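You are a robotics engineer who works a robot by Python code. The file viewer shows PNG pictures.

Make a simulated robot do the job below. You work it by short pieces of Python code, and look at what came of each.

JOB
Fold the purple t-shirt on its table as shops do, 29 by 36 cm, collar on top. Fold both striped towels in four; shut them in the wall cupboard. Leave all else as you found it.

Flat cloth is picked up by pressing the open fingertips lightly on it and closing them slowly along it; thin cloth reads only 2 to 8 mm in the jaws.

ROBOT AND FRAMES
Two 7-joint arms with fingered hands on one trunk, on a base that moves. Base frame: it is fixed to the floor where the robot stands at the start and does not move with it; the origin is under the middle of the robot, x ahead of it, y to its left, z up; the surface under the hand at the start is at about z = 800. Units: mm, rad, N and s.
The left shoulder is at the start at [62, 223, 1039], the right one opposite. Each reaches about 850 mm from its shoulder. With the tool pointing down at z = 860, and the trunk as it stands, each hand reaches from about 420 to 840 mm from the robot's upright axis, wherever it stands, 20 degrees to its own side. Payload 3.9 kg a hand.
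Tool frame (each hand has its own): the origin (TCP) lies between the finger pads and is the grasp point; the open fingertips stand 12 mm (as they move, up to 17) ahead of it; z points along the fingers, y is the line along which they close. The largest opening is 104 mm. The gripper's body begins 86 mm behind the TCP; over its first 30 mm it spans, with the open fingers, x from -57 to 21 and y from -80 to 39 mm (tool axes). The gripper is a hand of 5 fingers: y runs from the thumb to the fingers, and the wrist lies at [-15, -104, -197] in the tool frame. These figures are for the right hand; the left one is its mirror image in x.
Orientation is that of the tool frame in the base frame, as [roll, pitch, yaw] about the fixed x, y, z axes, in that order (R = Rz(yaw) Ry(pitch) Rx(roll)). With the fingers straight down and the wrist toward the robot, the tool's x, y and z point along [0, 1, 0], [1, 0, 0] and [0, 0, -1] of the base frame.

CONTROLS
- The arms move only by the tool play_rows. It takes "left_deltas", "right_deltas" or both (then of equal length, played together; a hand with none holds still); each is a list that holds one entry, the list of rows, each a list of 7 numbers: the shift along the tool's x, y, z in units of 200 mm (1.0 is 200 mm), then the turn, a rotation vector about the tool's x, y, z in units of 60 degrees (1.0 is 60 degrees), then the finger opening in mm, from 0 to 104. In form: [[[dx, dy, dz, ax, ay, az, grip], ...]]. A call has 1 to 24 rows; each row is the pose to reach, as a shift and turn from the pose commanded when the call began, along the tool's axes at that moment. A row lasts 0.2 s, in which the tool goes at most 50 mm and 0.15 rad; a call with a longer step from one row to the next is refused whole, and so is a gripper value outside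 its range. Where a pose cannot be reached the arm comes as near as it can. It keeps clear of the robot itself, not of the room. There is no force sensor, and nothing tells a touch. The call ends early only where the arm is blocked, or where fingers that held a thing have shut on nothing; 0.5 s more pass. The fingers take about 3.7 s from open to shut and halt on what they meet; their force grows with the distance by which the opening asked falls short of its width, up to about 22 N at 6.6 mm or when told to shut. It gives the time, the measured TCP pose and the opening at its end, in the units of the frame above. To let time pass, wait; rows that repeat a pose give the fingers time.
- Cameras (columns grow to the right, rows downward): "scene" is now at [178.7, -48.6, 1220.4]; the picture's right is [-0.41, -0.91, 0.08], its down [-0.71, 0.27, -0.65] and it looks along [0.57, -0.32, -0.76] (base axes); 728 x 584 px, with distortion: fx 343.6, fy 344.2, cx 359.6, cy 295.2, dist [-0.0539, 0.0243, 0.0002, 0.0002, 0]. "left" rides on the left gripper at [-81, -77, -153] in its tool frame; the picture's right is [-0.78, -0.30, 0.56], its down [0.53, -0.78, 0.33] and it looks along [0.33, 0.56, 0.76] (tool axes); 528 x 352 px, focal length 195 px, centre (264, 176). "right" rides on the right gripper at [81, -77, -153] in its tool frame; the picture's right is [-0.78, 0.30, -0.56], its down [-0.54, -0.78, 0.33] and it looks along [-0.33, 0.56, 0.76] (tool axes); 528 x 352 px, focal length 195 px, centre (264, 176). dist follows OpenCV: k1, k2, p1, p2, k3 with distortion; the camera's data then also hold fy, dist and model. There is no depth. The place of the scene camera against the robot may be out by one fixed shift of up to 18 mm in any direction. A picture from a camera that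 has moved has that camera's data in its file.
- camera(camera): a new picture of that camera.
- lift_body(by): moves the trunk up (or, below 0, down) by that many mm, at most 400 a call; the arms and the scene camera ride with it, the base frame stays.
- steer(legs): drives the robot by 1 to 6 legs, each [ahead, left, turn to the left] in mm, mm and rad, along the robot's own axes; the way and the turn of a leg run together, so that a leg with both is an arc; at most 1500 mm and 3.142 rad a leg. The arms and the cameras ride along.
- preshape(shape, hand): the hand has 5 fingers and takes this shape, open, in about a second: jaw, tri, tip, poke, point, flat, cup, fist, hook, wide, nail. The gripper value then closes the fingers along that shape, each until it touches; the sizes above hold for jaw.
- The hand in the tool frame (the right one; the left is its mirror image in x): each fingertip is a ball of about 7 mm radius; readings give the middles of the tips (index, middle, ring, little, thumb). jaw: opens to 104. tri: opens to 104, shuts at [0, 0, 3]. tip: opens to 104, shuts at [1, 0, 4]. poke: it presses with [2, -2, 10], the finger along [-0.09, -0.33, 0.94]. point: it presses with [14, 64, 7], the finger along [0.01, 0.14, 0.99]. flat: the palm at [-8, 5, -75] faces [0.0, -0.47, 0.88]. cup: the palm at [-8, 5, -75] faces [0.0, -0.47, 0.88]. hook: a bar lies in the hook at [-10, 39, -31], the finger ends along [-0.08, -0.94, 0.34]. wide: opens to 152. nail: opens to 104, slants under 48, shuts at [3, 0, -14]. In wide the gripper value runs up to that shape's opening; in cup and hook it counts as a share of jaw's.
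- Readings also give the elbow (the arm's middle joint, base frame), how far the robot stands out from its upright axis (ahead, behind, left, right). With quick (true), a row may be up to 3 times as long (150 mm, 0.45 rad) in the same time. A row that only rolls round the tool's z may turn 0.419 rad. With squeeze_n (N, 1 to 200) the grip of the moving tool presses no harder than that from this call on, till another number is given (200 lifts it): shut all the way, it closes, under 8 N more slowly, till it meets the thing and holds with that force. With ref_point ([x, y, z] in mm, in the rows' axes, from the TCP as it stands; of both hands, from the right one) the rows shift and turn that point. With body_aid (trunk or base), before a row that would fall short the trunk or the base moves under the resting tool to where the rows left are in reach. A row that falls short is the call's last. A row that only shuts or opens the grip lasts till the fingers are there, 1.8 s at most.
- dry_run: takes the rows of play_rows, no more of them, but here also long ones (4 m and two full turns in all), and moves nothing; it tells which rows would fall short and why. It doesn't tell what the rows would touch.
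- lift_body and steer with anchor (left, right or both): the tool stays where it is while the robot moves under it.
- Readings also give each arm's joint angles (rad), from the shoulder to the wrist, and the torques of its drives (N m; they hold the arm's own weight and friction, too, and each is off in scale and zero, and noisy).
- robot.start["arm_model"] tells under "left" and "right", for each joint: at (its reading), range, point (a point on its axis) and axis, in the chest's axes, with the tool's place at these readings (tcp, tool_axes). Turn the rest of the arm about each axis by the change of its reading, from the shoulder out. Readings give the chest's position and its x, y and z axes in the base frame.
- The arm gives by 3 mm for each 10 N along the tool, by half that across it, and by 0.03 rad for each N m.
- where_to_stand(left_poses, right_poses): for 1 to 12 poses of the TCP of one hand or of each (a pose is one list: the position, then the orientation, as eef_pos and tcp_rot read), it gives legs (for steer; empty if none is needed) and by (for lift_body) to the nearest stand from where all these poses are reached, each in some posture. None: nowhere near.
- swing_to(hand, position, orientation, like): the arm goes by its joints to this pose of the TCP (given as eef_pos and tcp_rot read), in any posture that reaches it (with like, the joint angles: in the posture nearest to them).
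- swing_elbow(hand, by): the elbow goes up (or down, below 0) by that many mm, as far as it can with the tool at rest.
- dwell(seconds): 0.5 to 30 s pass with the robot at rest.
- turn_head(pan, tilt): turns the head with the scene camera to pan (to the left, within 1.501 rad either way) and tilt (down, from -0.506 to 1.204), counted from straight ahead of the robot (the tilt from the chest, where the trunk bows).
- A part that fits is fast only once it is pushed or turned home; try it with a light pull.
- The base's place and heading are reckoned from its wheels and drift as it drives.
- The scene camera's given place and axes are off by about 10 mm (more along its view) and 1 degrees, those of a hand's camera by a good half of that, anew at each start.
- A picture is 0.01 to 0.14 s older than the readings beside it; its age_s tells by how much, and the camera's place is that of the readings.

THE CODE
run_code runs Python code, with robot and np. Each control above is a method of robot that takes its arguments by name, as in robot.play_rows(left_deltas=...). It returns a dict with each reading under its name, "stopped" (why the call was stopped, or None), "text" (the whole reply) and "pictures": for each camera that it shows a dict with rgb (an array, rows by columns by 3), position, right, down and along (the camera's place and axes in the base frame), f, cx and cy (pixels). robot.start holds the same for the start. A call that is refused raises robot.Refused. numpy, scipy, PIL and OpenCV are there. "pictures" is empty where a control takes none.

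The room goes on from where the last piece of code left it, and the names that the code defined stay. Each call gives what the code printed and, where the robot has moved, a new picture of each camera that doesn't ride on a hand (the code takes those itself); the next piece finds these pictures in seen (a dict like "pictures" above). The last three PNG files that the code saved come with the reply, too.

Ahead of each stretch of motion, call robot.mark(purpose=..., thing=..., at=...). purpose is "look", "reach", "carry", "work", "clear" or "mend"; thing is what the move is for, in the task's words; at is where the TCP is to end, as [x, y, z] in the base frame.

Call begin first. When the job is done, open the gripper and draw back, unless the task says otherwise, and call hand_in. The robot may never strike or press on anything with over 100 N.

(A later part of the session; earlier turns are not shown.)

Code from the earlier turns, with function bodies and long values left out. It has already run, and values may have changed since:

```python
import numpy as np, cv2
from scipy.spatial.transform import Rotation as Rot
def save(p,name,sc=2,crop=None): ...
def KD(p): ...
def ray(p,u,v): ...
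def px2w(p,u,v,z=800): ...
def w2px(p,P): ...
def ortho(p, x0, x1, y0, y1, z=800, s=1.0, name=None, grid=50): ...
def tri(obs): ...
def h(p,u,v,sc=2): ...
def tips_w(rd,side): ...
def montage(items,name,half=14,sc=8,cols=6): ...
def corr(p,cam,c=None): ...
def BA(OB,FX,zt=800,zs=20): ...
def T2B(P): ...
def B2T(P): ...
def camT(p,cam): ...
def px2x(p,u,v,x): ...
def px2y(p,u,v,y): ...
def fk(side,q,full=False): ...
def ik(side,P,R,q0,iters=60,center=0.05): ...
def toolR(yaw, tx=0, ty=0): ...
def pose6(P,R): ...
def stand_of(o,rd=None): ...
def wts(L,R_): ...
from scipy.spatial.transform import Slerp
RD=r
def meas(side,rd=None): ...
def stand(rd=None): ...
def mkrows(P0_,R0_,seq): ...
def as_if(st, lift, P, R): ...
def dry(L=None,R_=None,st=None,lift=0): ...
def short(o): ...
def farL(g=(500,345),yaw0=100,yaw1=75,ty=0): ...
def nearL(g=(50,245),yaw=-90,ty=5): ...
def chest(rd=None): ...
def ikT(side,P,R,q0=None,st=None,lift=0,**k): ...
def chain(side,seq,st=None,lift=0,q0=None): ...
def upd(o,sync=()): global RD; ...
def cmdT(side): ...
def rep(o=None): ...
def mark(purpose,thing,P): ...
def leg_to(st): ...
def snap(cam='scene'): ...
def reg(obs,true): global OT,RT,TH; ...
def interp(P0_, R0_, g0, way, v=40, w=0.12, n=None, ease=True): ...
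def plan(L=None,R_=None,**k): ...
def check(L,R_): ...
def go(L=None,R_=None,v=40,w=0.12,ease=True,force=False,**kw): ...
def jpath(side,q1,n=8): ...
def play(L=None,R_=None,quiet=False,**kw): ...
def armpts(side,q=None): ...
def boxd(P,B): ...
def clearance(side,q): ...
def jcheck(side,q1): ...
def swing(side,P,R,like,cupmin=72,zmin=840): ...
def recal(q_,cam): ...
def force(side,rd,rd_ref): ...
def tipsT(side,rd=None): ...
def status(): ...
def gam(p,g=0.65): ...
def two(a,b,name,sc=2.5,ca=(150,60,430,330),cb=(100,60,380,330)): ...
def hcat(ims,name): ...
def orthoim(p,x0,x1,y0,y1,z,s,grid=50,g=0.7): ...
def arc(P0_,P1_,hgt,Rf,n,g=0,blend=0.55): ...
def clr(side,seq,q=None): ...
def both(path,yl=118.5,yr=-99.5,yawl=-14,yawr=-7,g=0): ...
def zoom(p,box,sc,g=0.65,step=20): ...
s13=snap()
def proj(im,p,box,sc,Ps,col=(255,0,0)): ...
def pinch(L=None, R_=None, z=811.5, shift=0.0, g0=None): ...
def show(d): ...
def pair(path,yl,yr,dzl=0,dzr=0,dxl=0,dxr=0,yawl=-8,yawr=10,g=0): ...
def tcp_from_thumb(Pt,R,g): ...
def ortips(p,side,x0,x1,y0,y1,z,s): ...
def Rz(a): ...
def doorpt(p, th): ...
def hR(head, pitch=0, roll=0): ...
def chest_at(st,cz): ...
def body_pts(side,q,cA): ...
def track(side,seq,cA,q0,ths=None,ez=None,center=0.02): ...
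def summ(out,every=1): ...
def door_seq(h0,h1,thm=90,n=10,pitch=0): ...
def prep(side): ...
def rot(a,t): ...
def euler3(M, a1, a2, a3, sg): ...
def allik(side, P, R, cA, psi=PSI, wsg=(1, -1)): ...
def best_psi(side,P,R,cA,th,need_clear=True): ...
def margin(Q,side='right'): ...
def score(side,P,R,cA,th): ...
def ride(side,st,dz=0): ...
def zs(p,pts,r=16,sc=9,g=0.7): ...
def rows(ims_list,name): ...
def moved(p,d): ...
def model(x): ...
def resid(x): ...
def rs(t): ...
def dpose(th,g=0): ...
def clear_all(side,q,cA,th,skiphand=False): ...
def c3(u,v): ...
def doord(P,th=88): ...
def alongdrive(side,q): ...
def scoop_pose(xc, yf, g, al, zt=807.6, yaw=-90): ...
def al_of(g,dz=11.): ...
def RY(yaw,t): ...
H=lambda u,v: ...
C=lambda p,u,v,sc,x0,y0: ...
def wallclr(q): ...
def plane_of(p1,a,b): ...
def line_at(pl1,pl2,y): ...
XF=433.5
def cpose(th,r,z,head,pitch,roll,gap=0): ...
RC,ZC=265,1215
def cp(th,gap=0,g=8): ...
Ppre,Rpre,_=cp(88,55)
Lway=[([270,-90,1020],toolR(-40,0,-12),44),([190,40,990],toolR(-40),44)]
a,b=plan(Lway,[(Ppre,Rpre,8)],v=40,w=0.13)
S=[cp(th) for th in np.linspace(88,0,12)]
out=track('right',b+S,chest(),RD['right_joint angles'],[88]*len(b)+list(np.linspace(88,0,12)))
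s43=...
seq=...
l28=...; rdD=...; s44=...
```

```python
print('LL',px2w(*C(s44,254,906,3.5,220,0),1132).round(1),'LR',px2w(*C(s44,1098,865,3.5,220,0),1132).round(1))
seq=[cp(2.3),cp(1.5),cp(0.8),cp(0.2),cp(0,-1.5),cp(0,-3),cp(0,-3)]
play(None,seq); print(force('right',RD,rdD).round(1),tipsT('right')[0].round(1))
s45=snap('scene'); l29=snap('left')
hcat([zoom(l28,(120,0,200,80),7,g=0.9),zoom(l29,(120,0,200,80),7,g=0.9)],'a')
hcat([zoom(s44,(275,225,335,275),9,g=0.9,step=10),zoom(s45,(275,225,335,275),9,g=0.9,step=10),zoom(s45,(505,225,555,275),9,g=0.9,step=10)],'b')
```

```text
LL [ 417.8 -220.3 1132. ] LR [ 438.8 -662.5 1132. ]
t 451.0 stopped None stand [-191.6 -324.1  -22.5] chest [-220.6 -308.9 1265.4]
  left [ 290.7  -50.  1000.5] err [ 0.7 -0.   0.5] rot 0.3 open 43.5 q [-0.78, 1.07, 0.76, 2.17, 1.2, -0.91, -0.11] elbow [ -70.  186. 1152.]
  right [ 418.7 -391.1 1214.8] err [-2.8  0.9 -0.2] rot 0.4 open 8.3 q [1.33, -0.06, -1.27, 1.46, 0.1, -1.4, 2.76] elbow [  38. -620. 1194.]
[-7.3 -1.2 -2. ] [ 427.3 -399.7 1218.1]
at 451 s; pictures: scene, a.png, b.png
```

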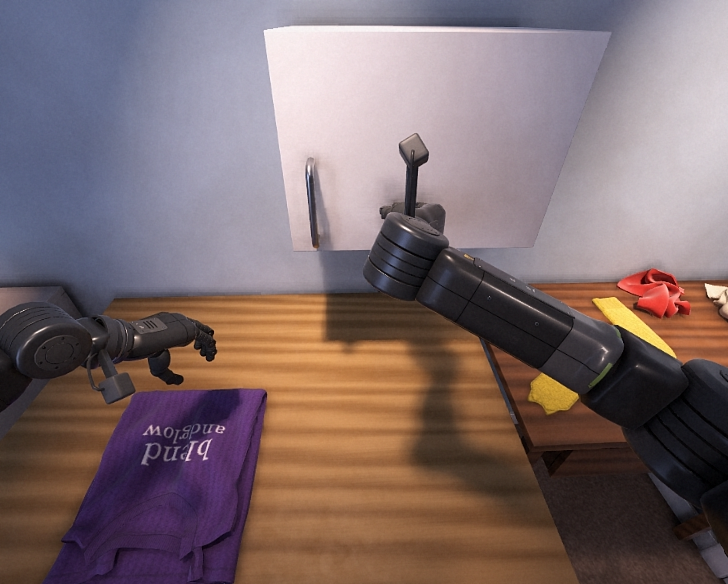

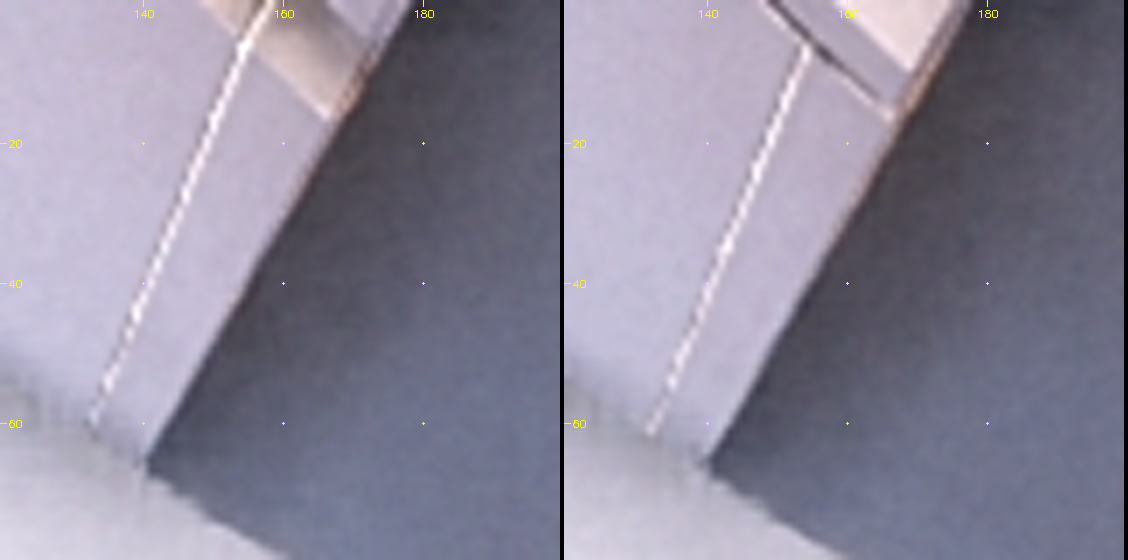

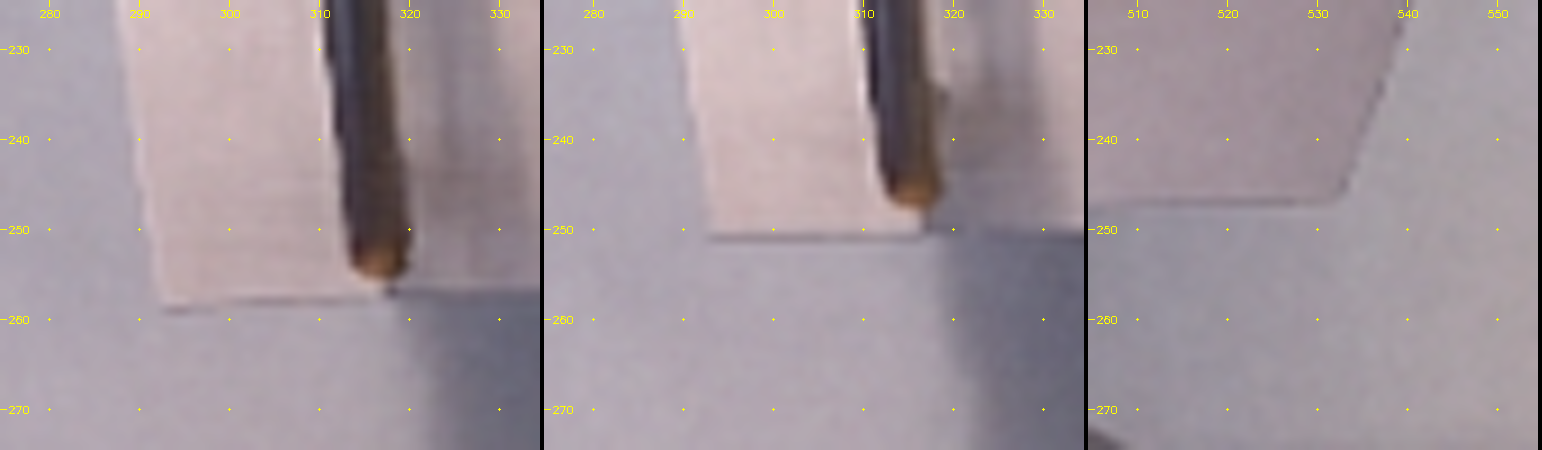

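```python
print('LL',px2w(s45,292.7,251,1132).round(1),'LR',px2w(s45,532.5,247,1132).round(1),'carcass',px2w(s43,294,246.3,1132).round(1),px2w(s43,522,242.3,1132).round(1))
P,R=cmdT('right'); Pe=np.array([170,-680,1030.]); Re=toolR(10,0,-25)
Rm=Slerp([0,1],Rot.from_matrix([R,Re]))(0.45).as_matrix()
way=[(P-R[:,2]*45,R,16),([280,-520,1140],Rm,45),(Pe,Re,70)]
a,b=plan(None,way,v=38,w=0.13); print(len(b),check(None,b))
summ(track('right',b,chest(),RD['right_joint angles'],[0]*len(b)),3)
mark('clear','wall cupboard door',Pe)
P,R=cmdT('left')
if go([([215,95,1030],toolR(-35,0,-12),70)],way,v=38,w=0.13):
    s46=snap('scene'); l30=snap('left'); r13=snap('right')
    save(gam(s46,0.8),'a',sc=2); save(gam(l30,0.8),'b',sc=2.5)
```

```text
LL [ 441.2 -219.1 1132. ] LR [ 436.9 -660.6 1132. ] carcass [ 459.  -220.9 1132. ] [ 454.9 -649.7 1132. ]
19 (True, 'every row is in reach')
[1.2, -0.05, -1.11, 1.57, -0.0, -1.45, 2.61] err 0 e [26.0, -616.0, 1157.0] door 48 cup 87 tab 267
[0.99, 0.03, -0.92, 1.83, -0.07, -1.49, 2.21] err 0 e [-8.0, -631.0, 1098.0] door 93 cup 126 tab 208
[0.89, 0.24, -0.88, 2.01, 0.04, -1.38, 1.88] err 0 e [-56.0, -685.0, 1073.0] door 124 cup 148 tab 192
[0.83, 0.53, -0.88, 2.13, 0.21, -1.19, 1.57] err 0 e [-122.0, -754.0, 1080.0] door 156 cup 175 tab 235
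[0.82, 0.82, -0.93, 2.18, 0.38, -0.96, 1.27] err 0 e [-190.0, -808.0, 1115.0] door 189 cup 207 tab 268
[0.84, 1.03, -1.01, 2.17, 0.5, -0.76, 0.97] err 0 e [-242.0, -835.0, 1153.0] door 216 cup 234 tab 243
[0.86, 1.17, -1.1, 2.14, 0.61, -0.6, 0.67] err 0 e [-277.0, -845.0, 1181.0] door 243 cup 261 tab 223
t 455.8 stopped None stand [-191.6 -324.1  -22.5] chest [-222.1 -310.2 1265.8]
  left [ 214.9   94.5 1030.4] err [-0.1 -0.5  0.4] rot 0.1 open 68.3 q [-0.84, 0.66, 1.25, 2.08, 1.52, -1.24, -0.64] elbow [-182.  148. 1097.]
  right [ 167.5 -679.1 1031.1] err [-2.5  0.9  1.1] rot 0.2 open 68.1 q [1.66, 1.17, -2.04, 2.15, 0.24, -0.48, 1.26] elbow [-249. -860. 1271.]
at 456 s; pictures: scene, a.png, b.png
```

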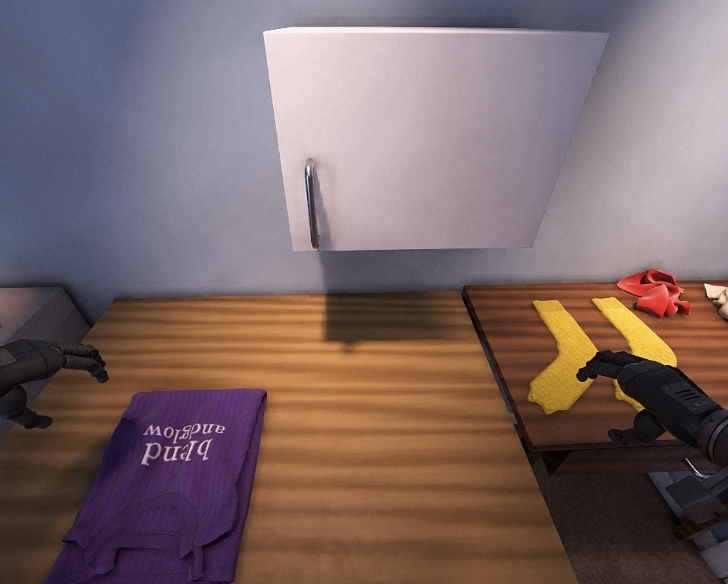

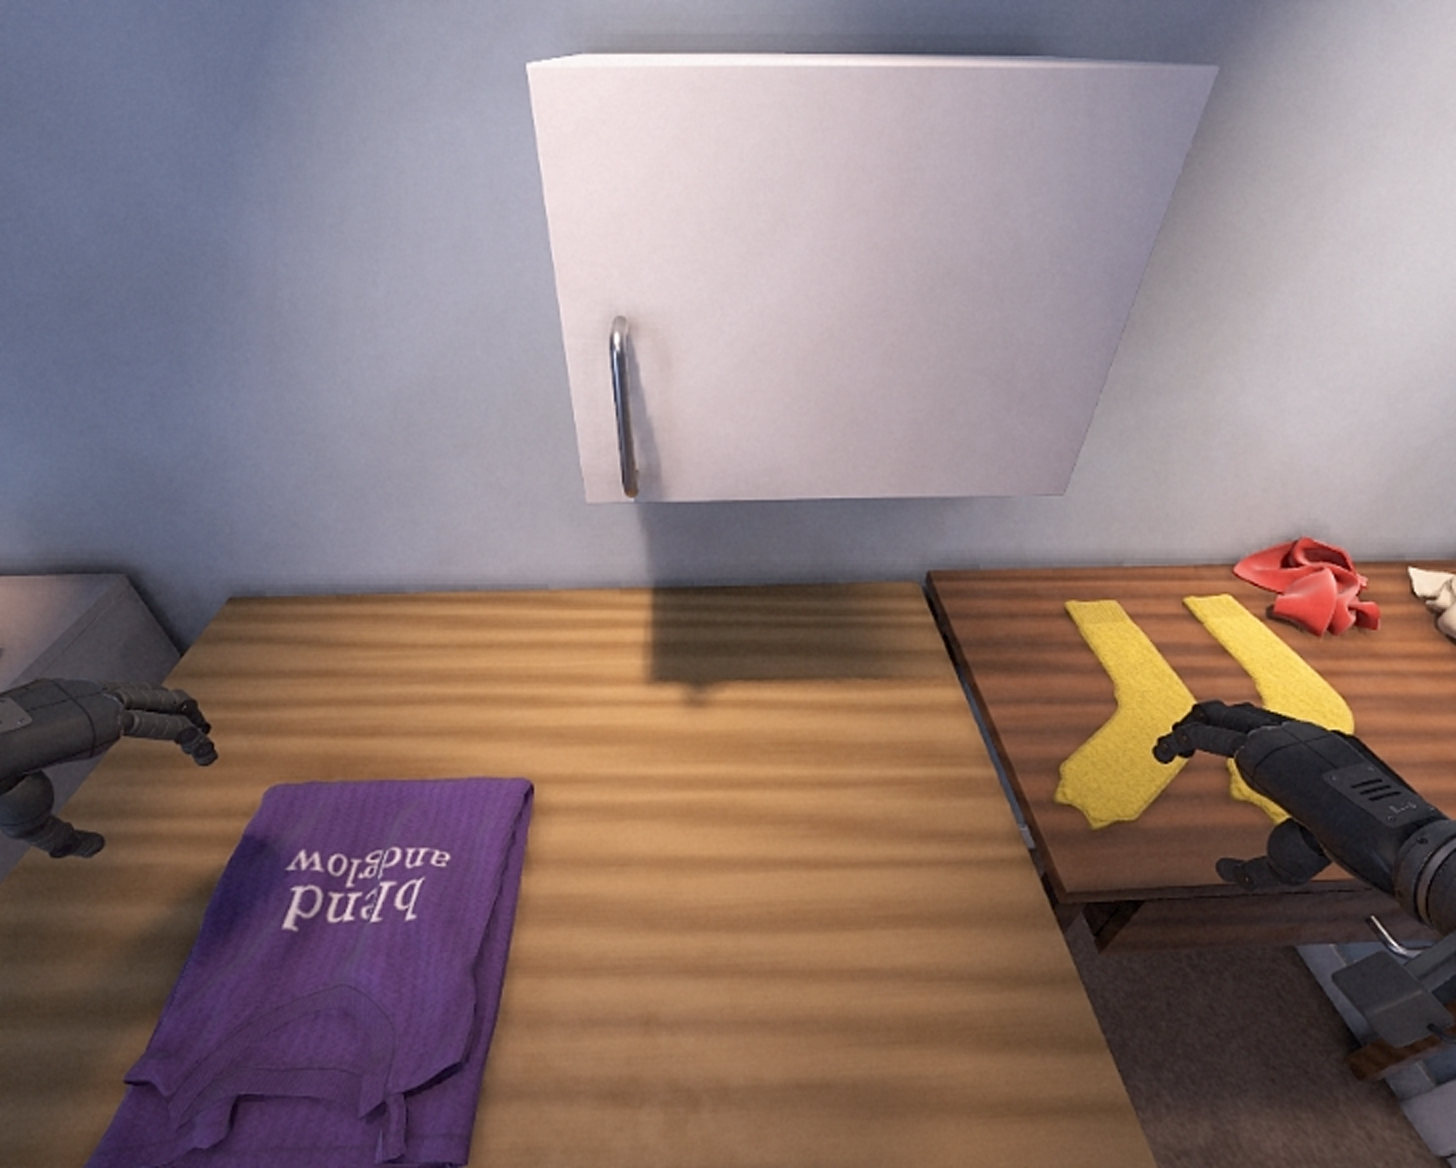

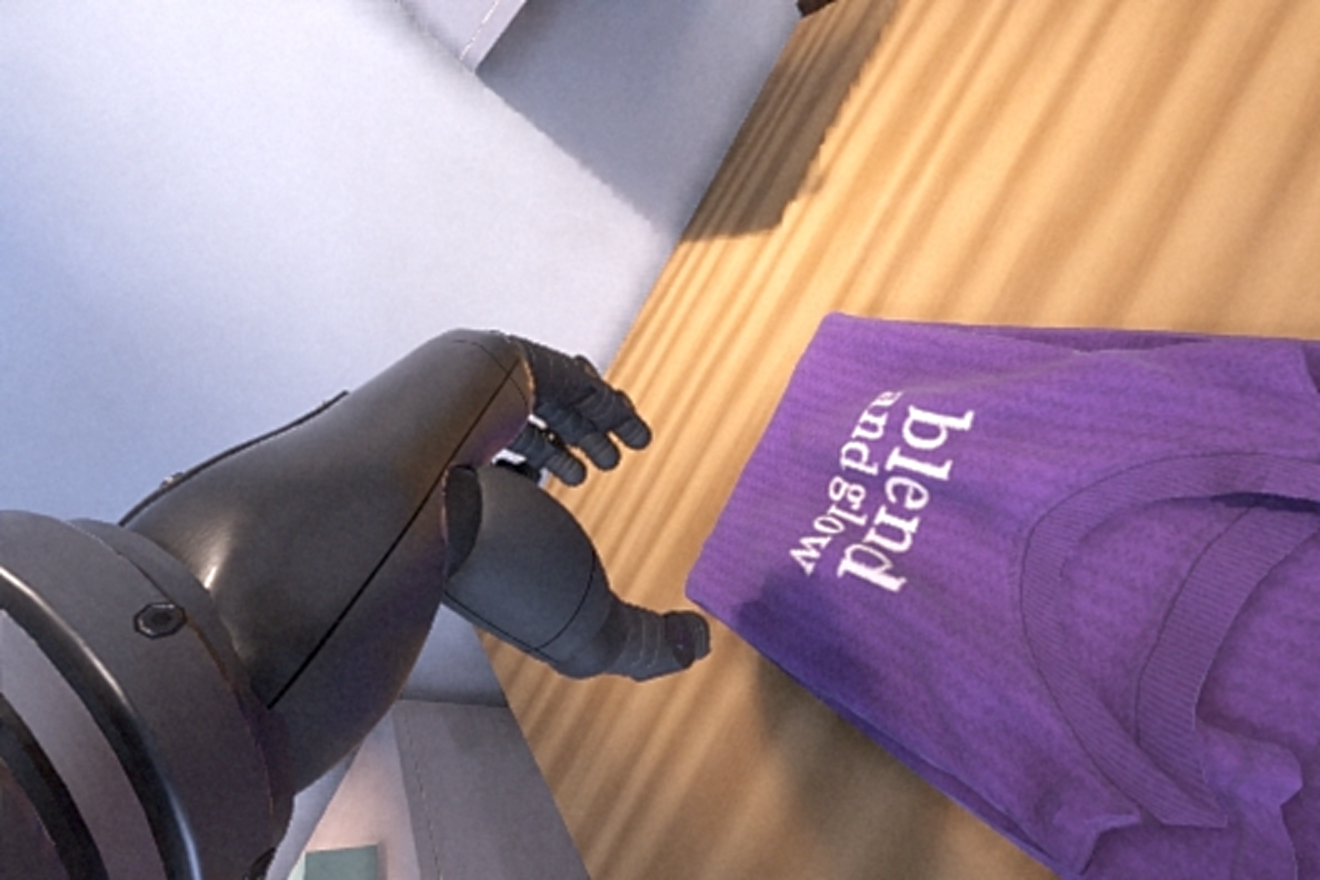

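```python
hcat([zoom(s46,(275,225,335,275),8,g=0.9,step=10),zoom(s46,(505,225,555,275),8,g=0.9,step=10)],'b')
ims=[np.array(orthoim(p,0,420,-180,200,812,1.6,grid=20,g=0.7)) for p in (s46,l30,recal(s13,'scene') if False else s13)]
hcat(ims,'a')
print('LL',px2w(s46,292.7,251,1132).round(1),'LR',px2w(s46,532,247.3,1132).round(1))
```

```text
LL [ 442.2 -219.8 1132. ] LR [ 436.3 -661.3 1132. ]
at 456 s; pictures: b.png, a.png
```

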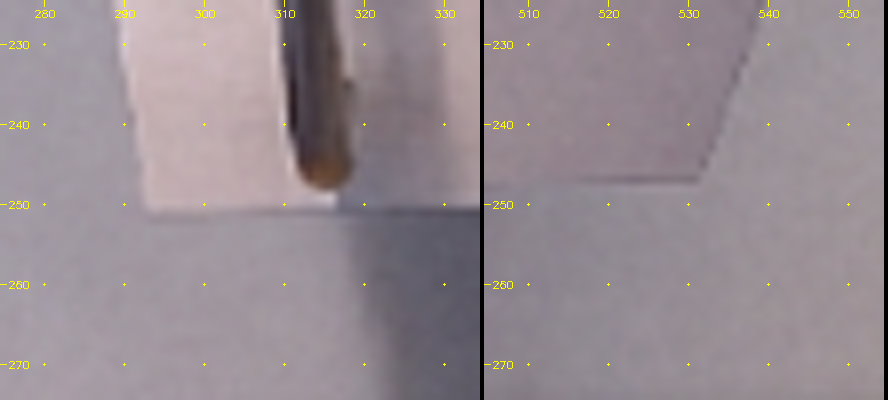

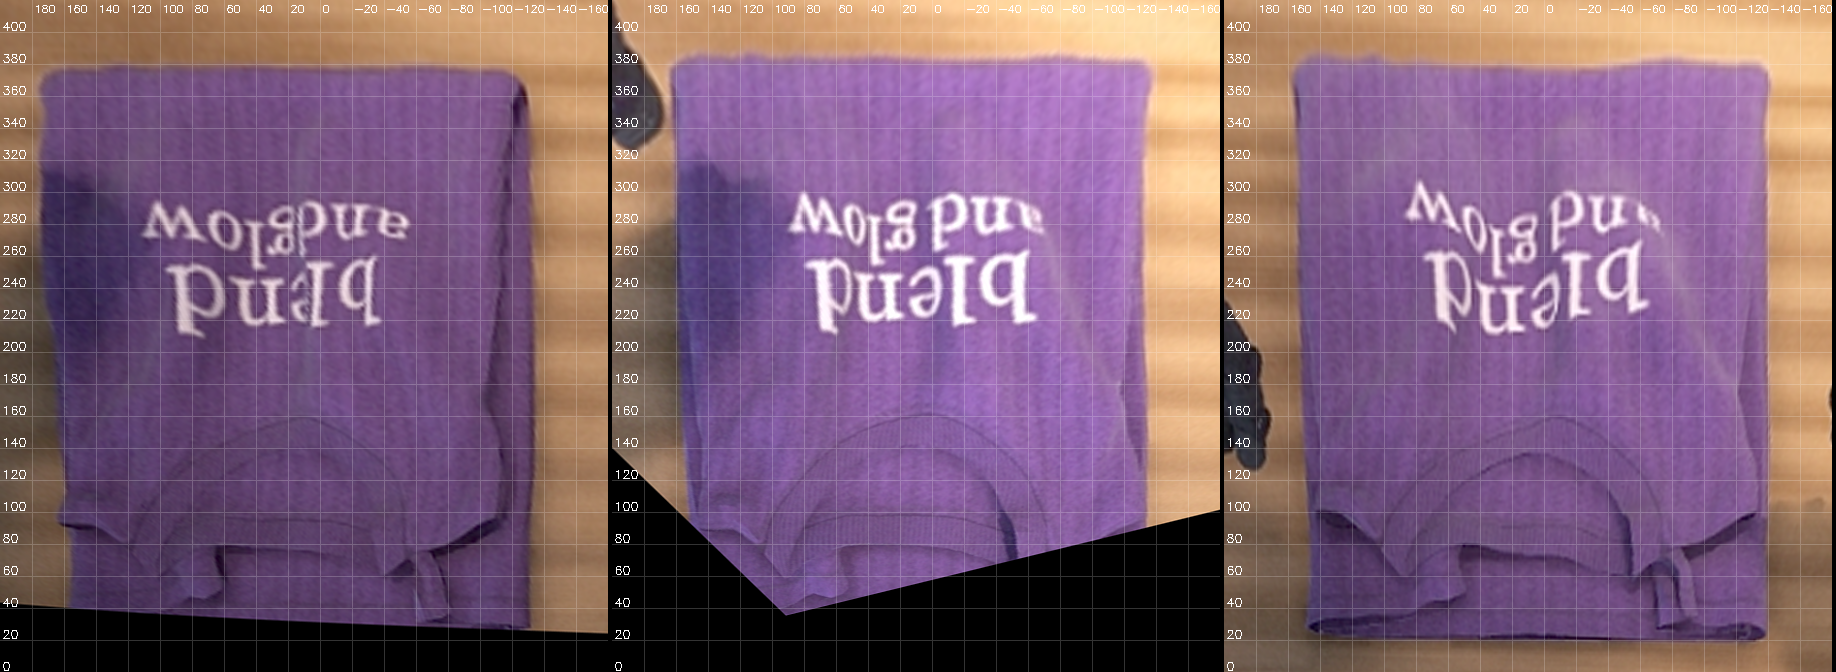

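Request:
hand_in()

```text
Handed in.
```

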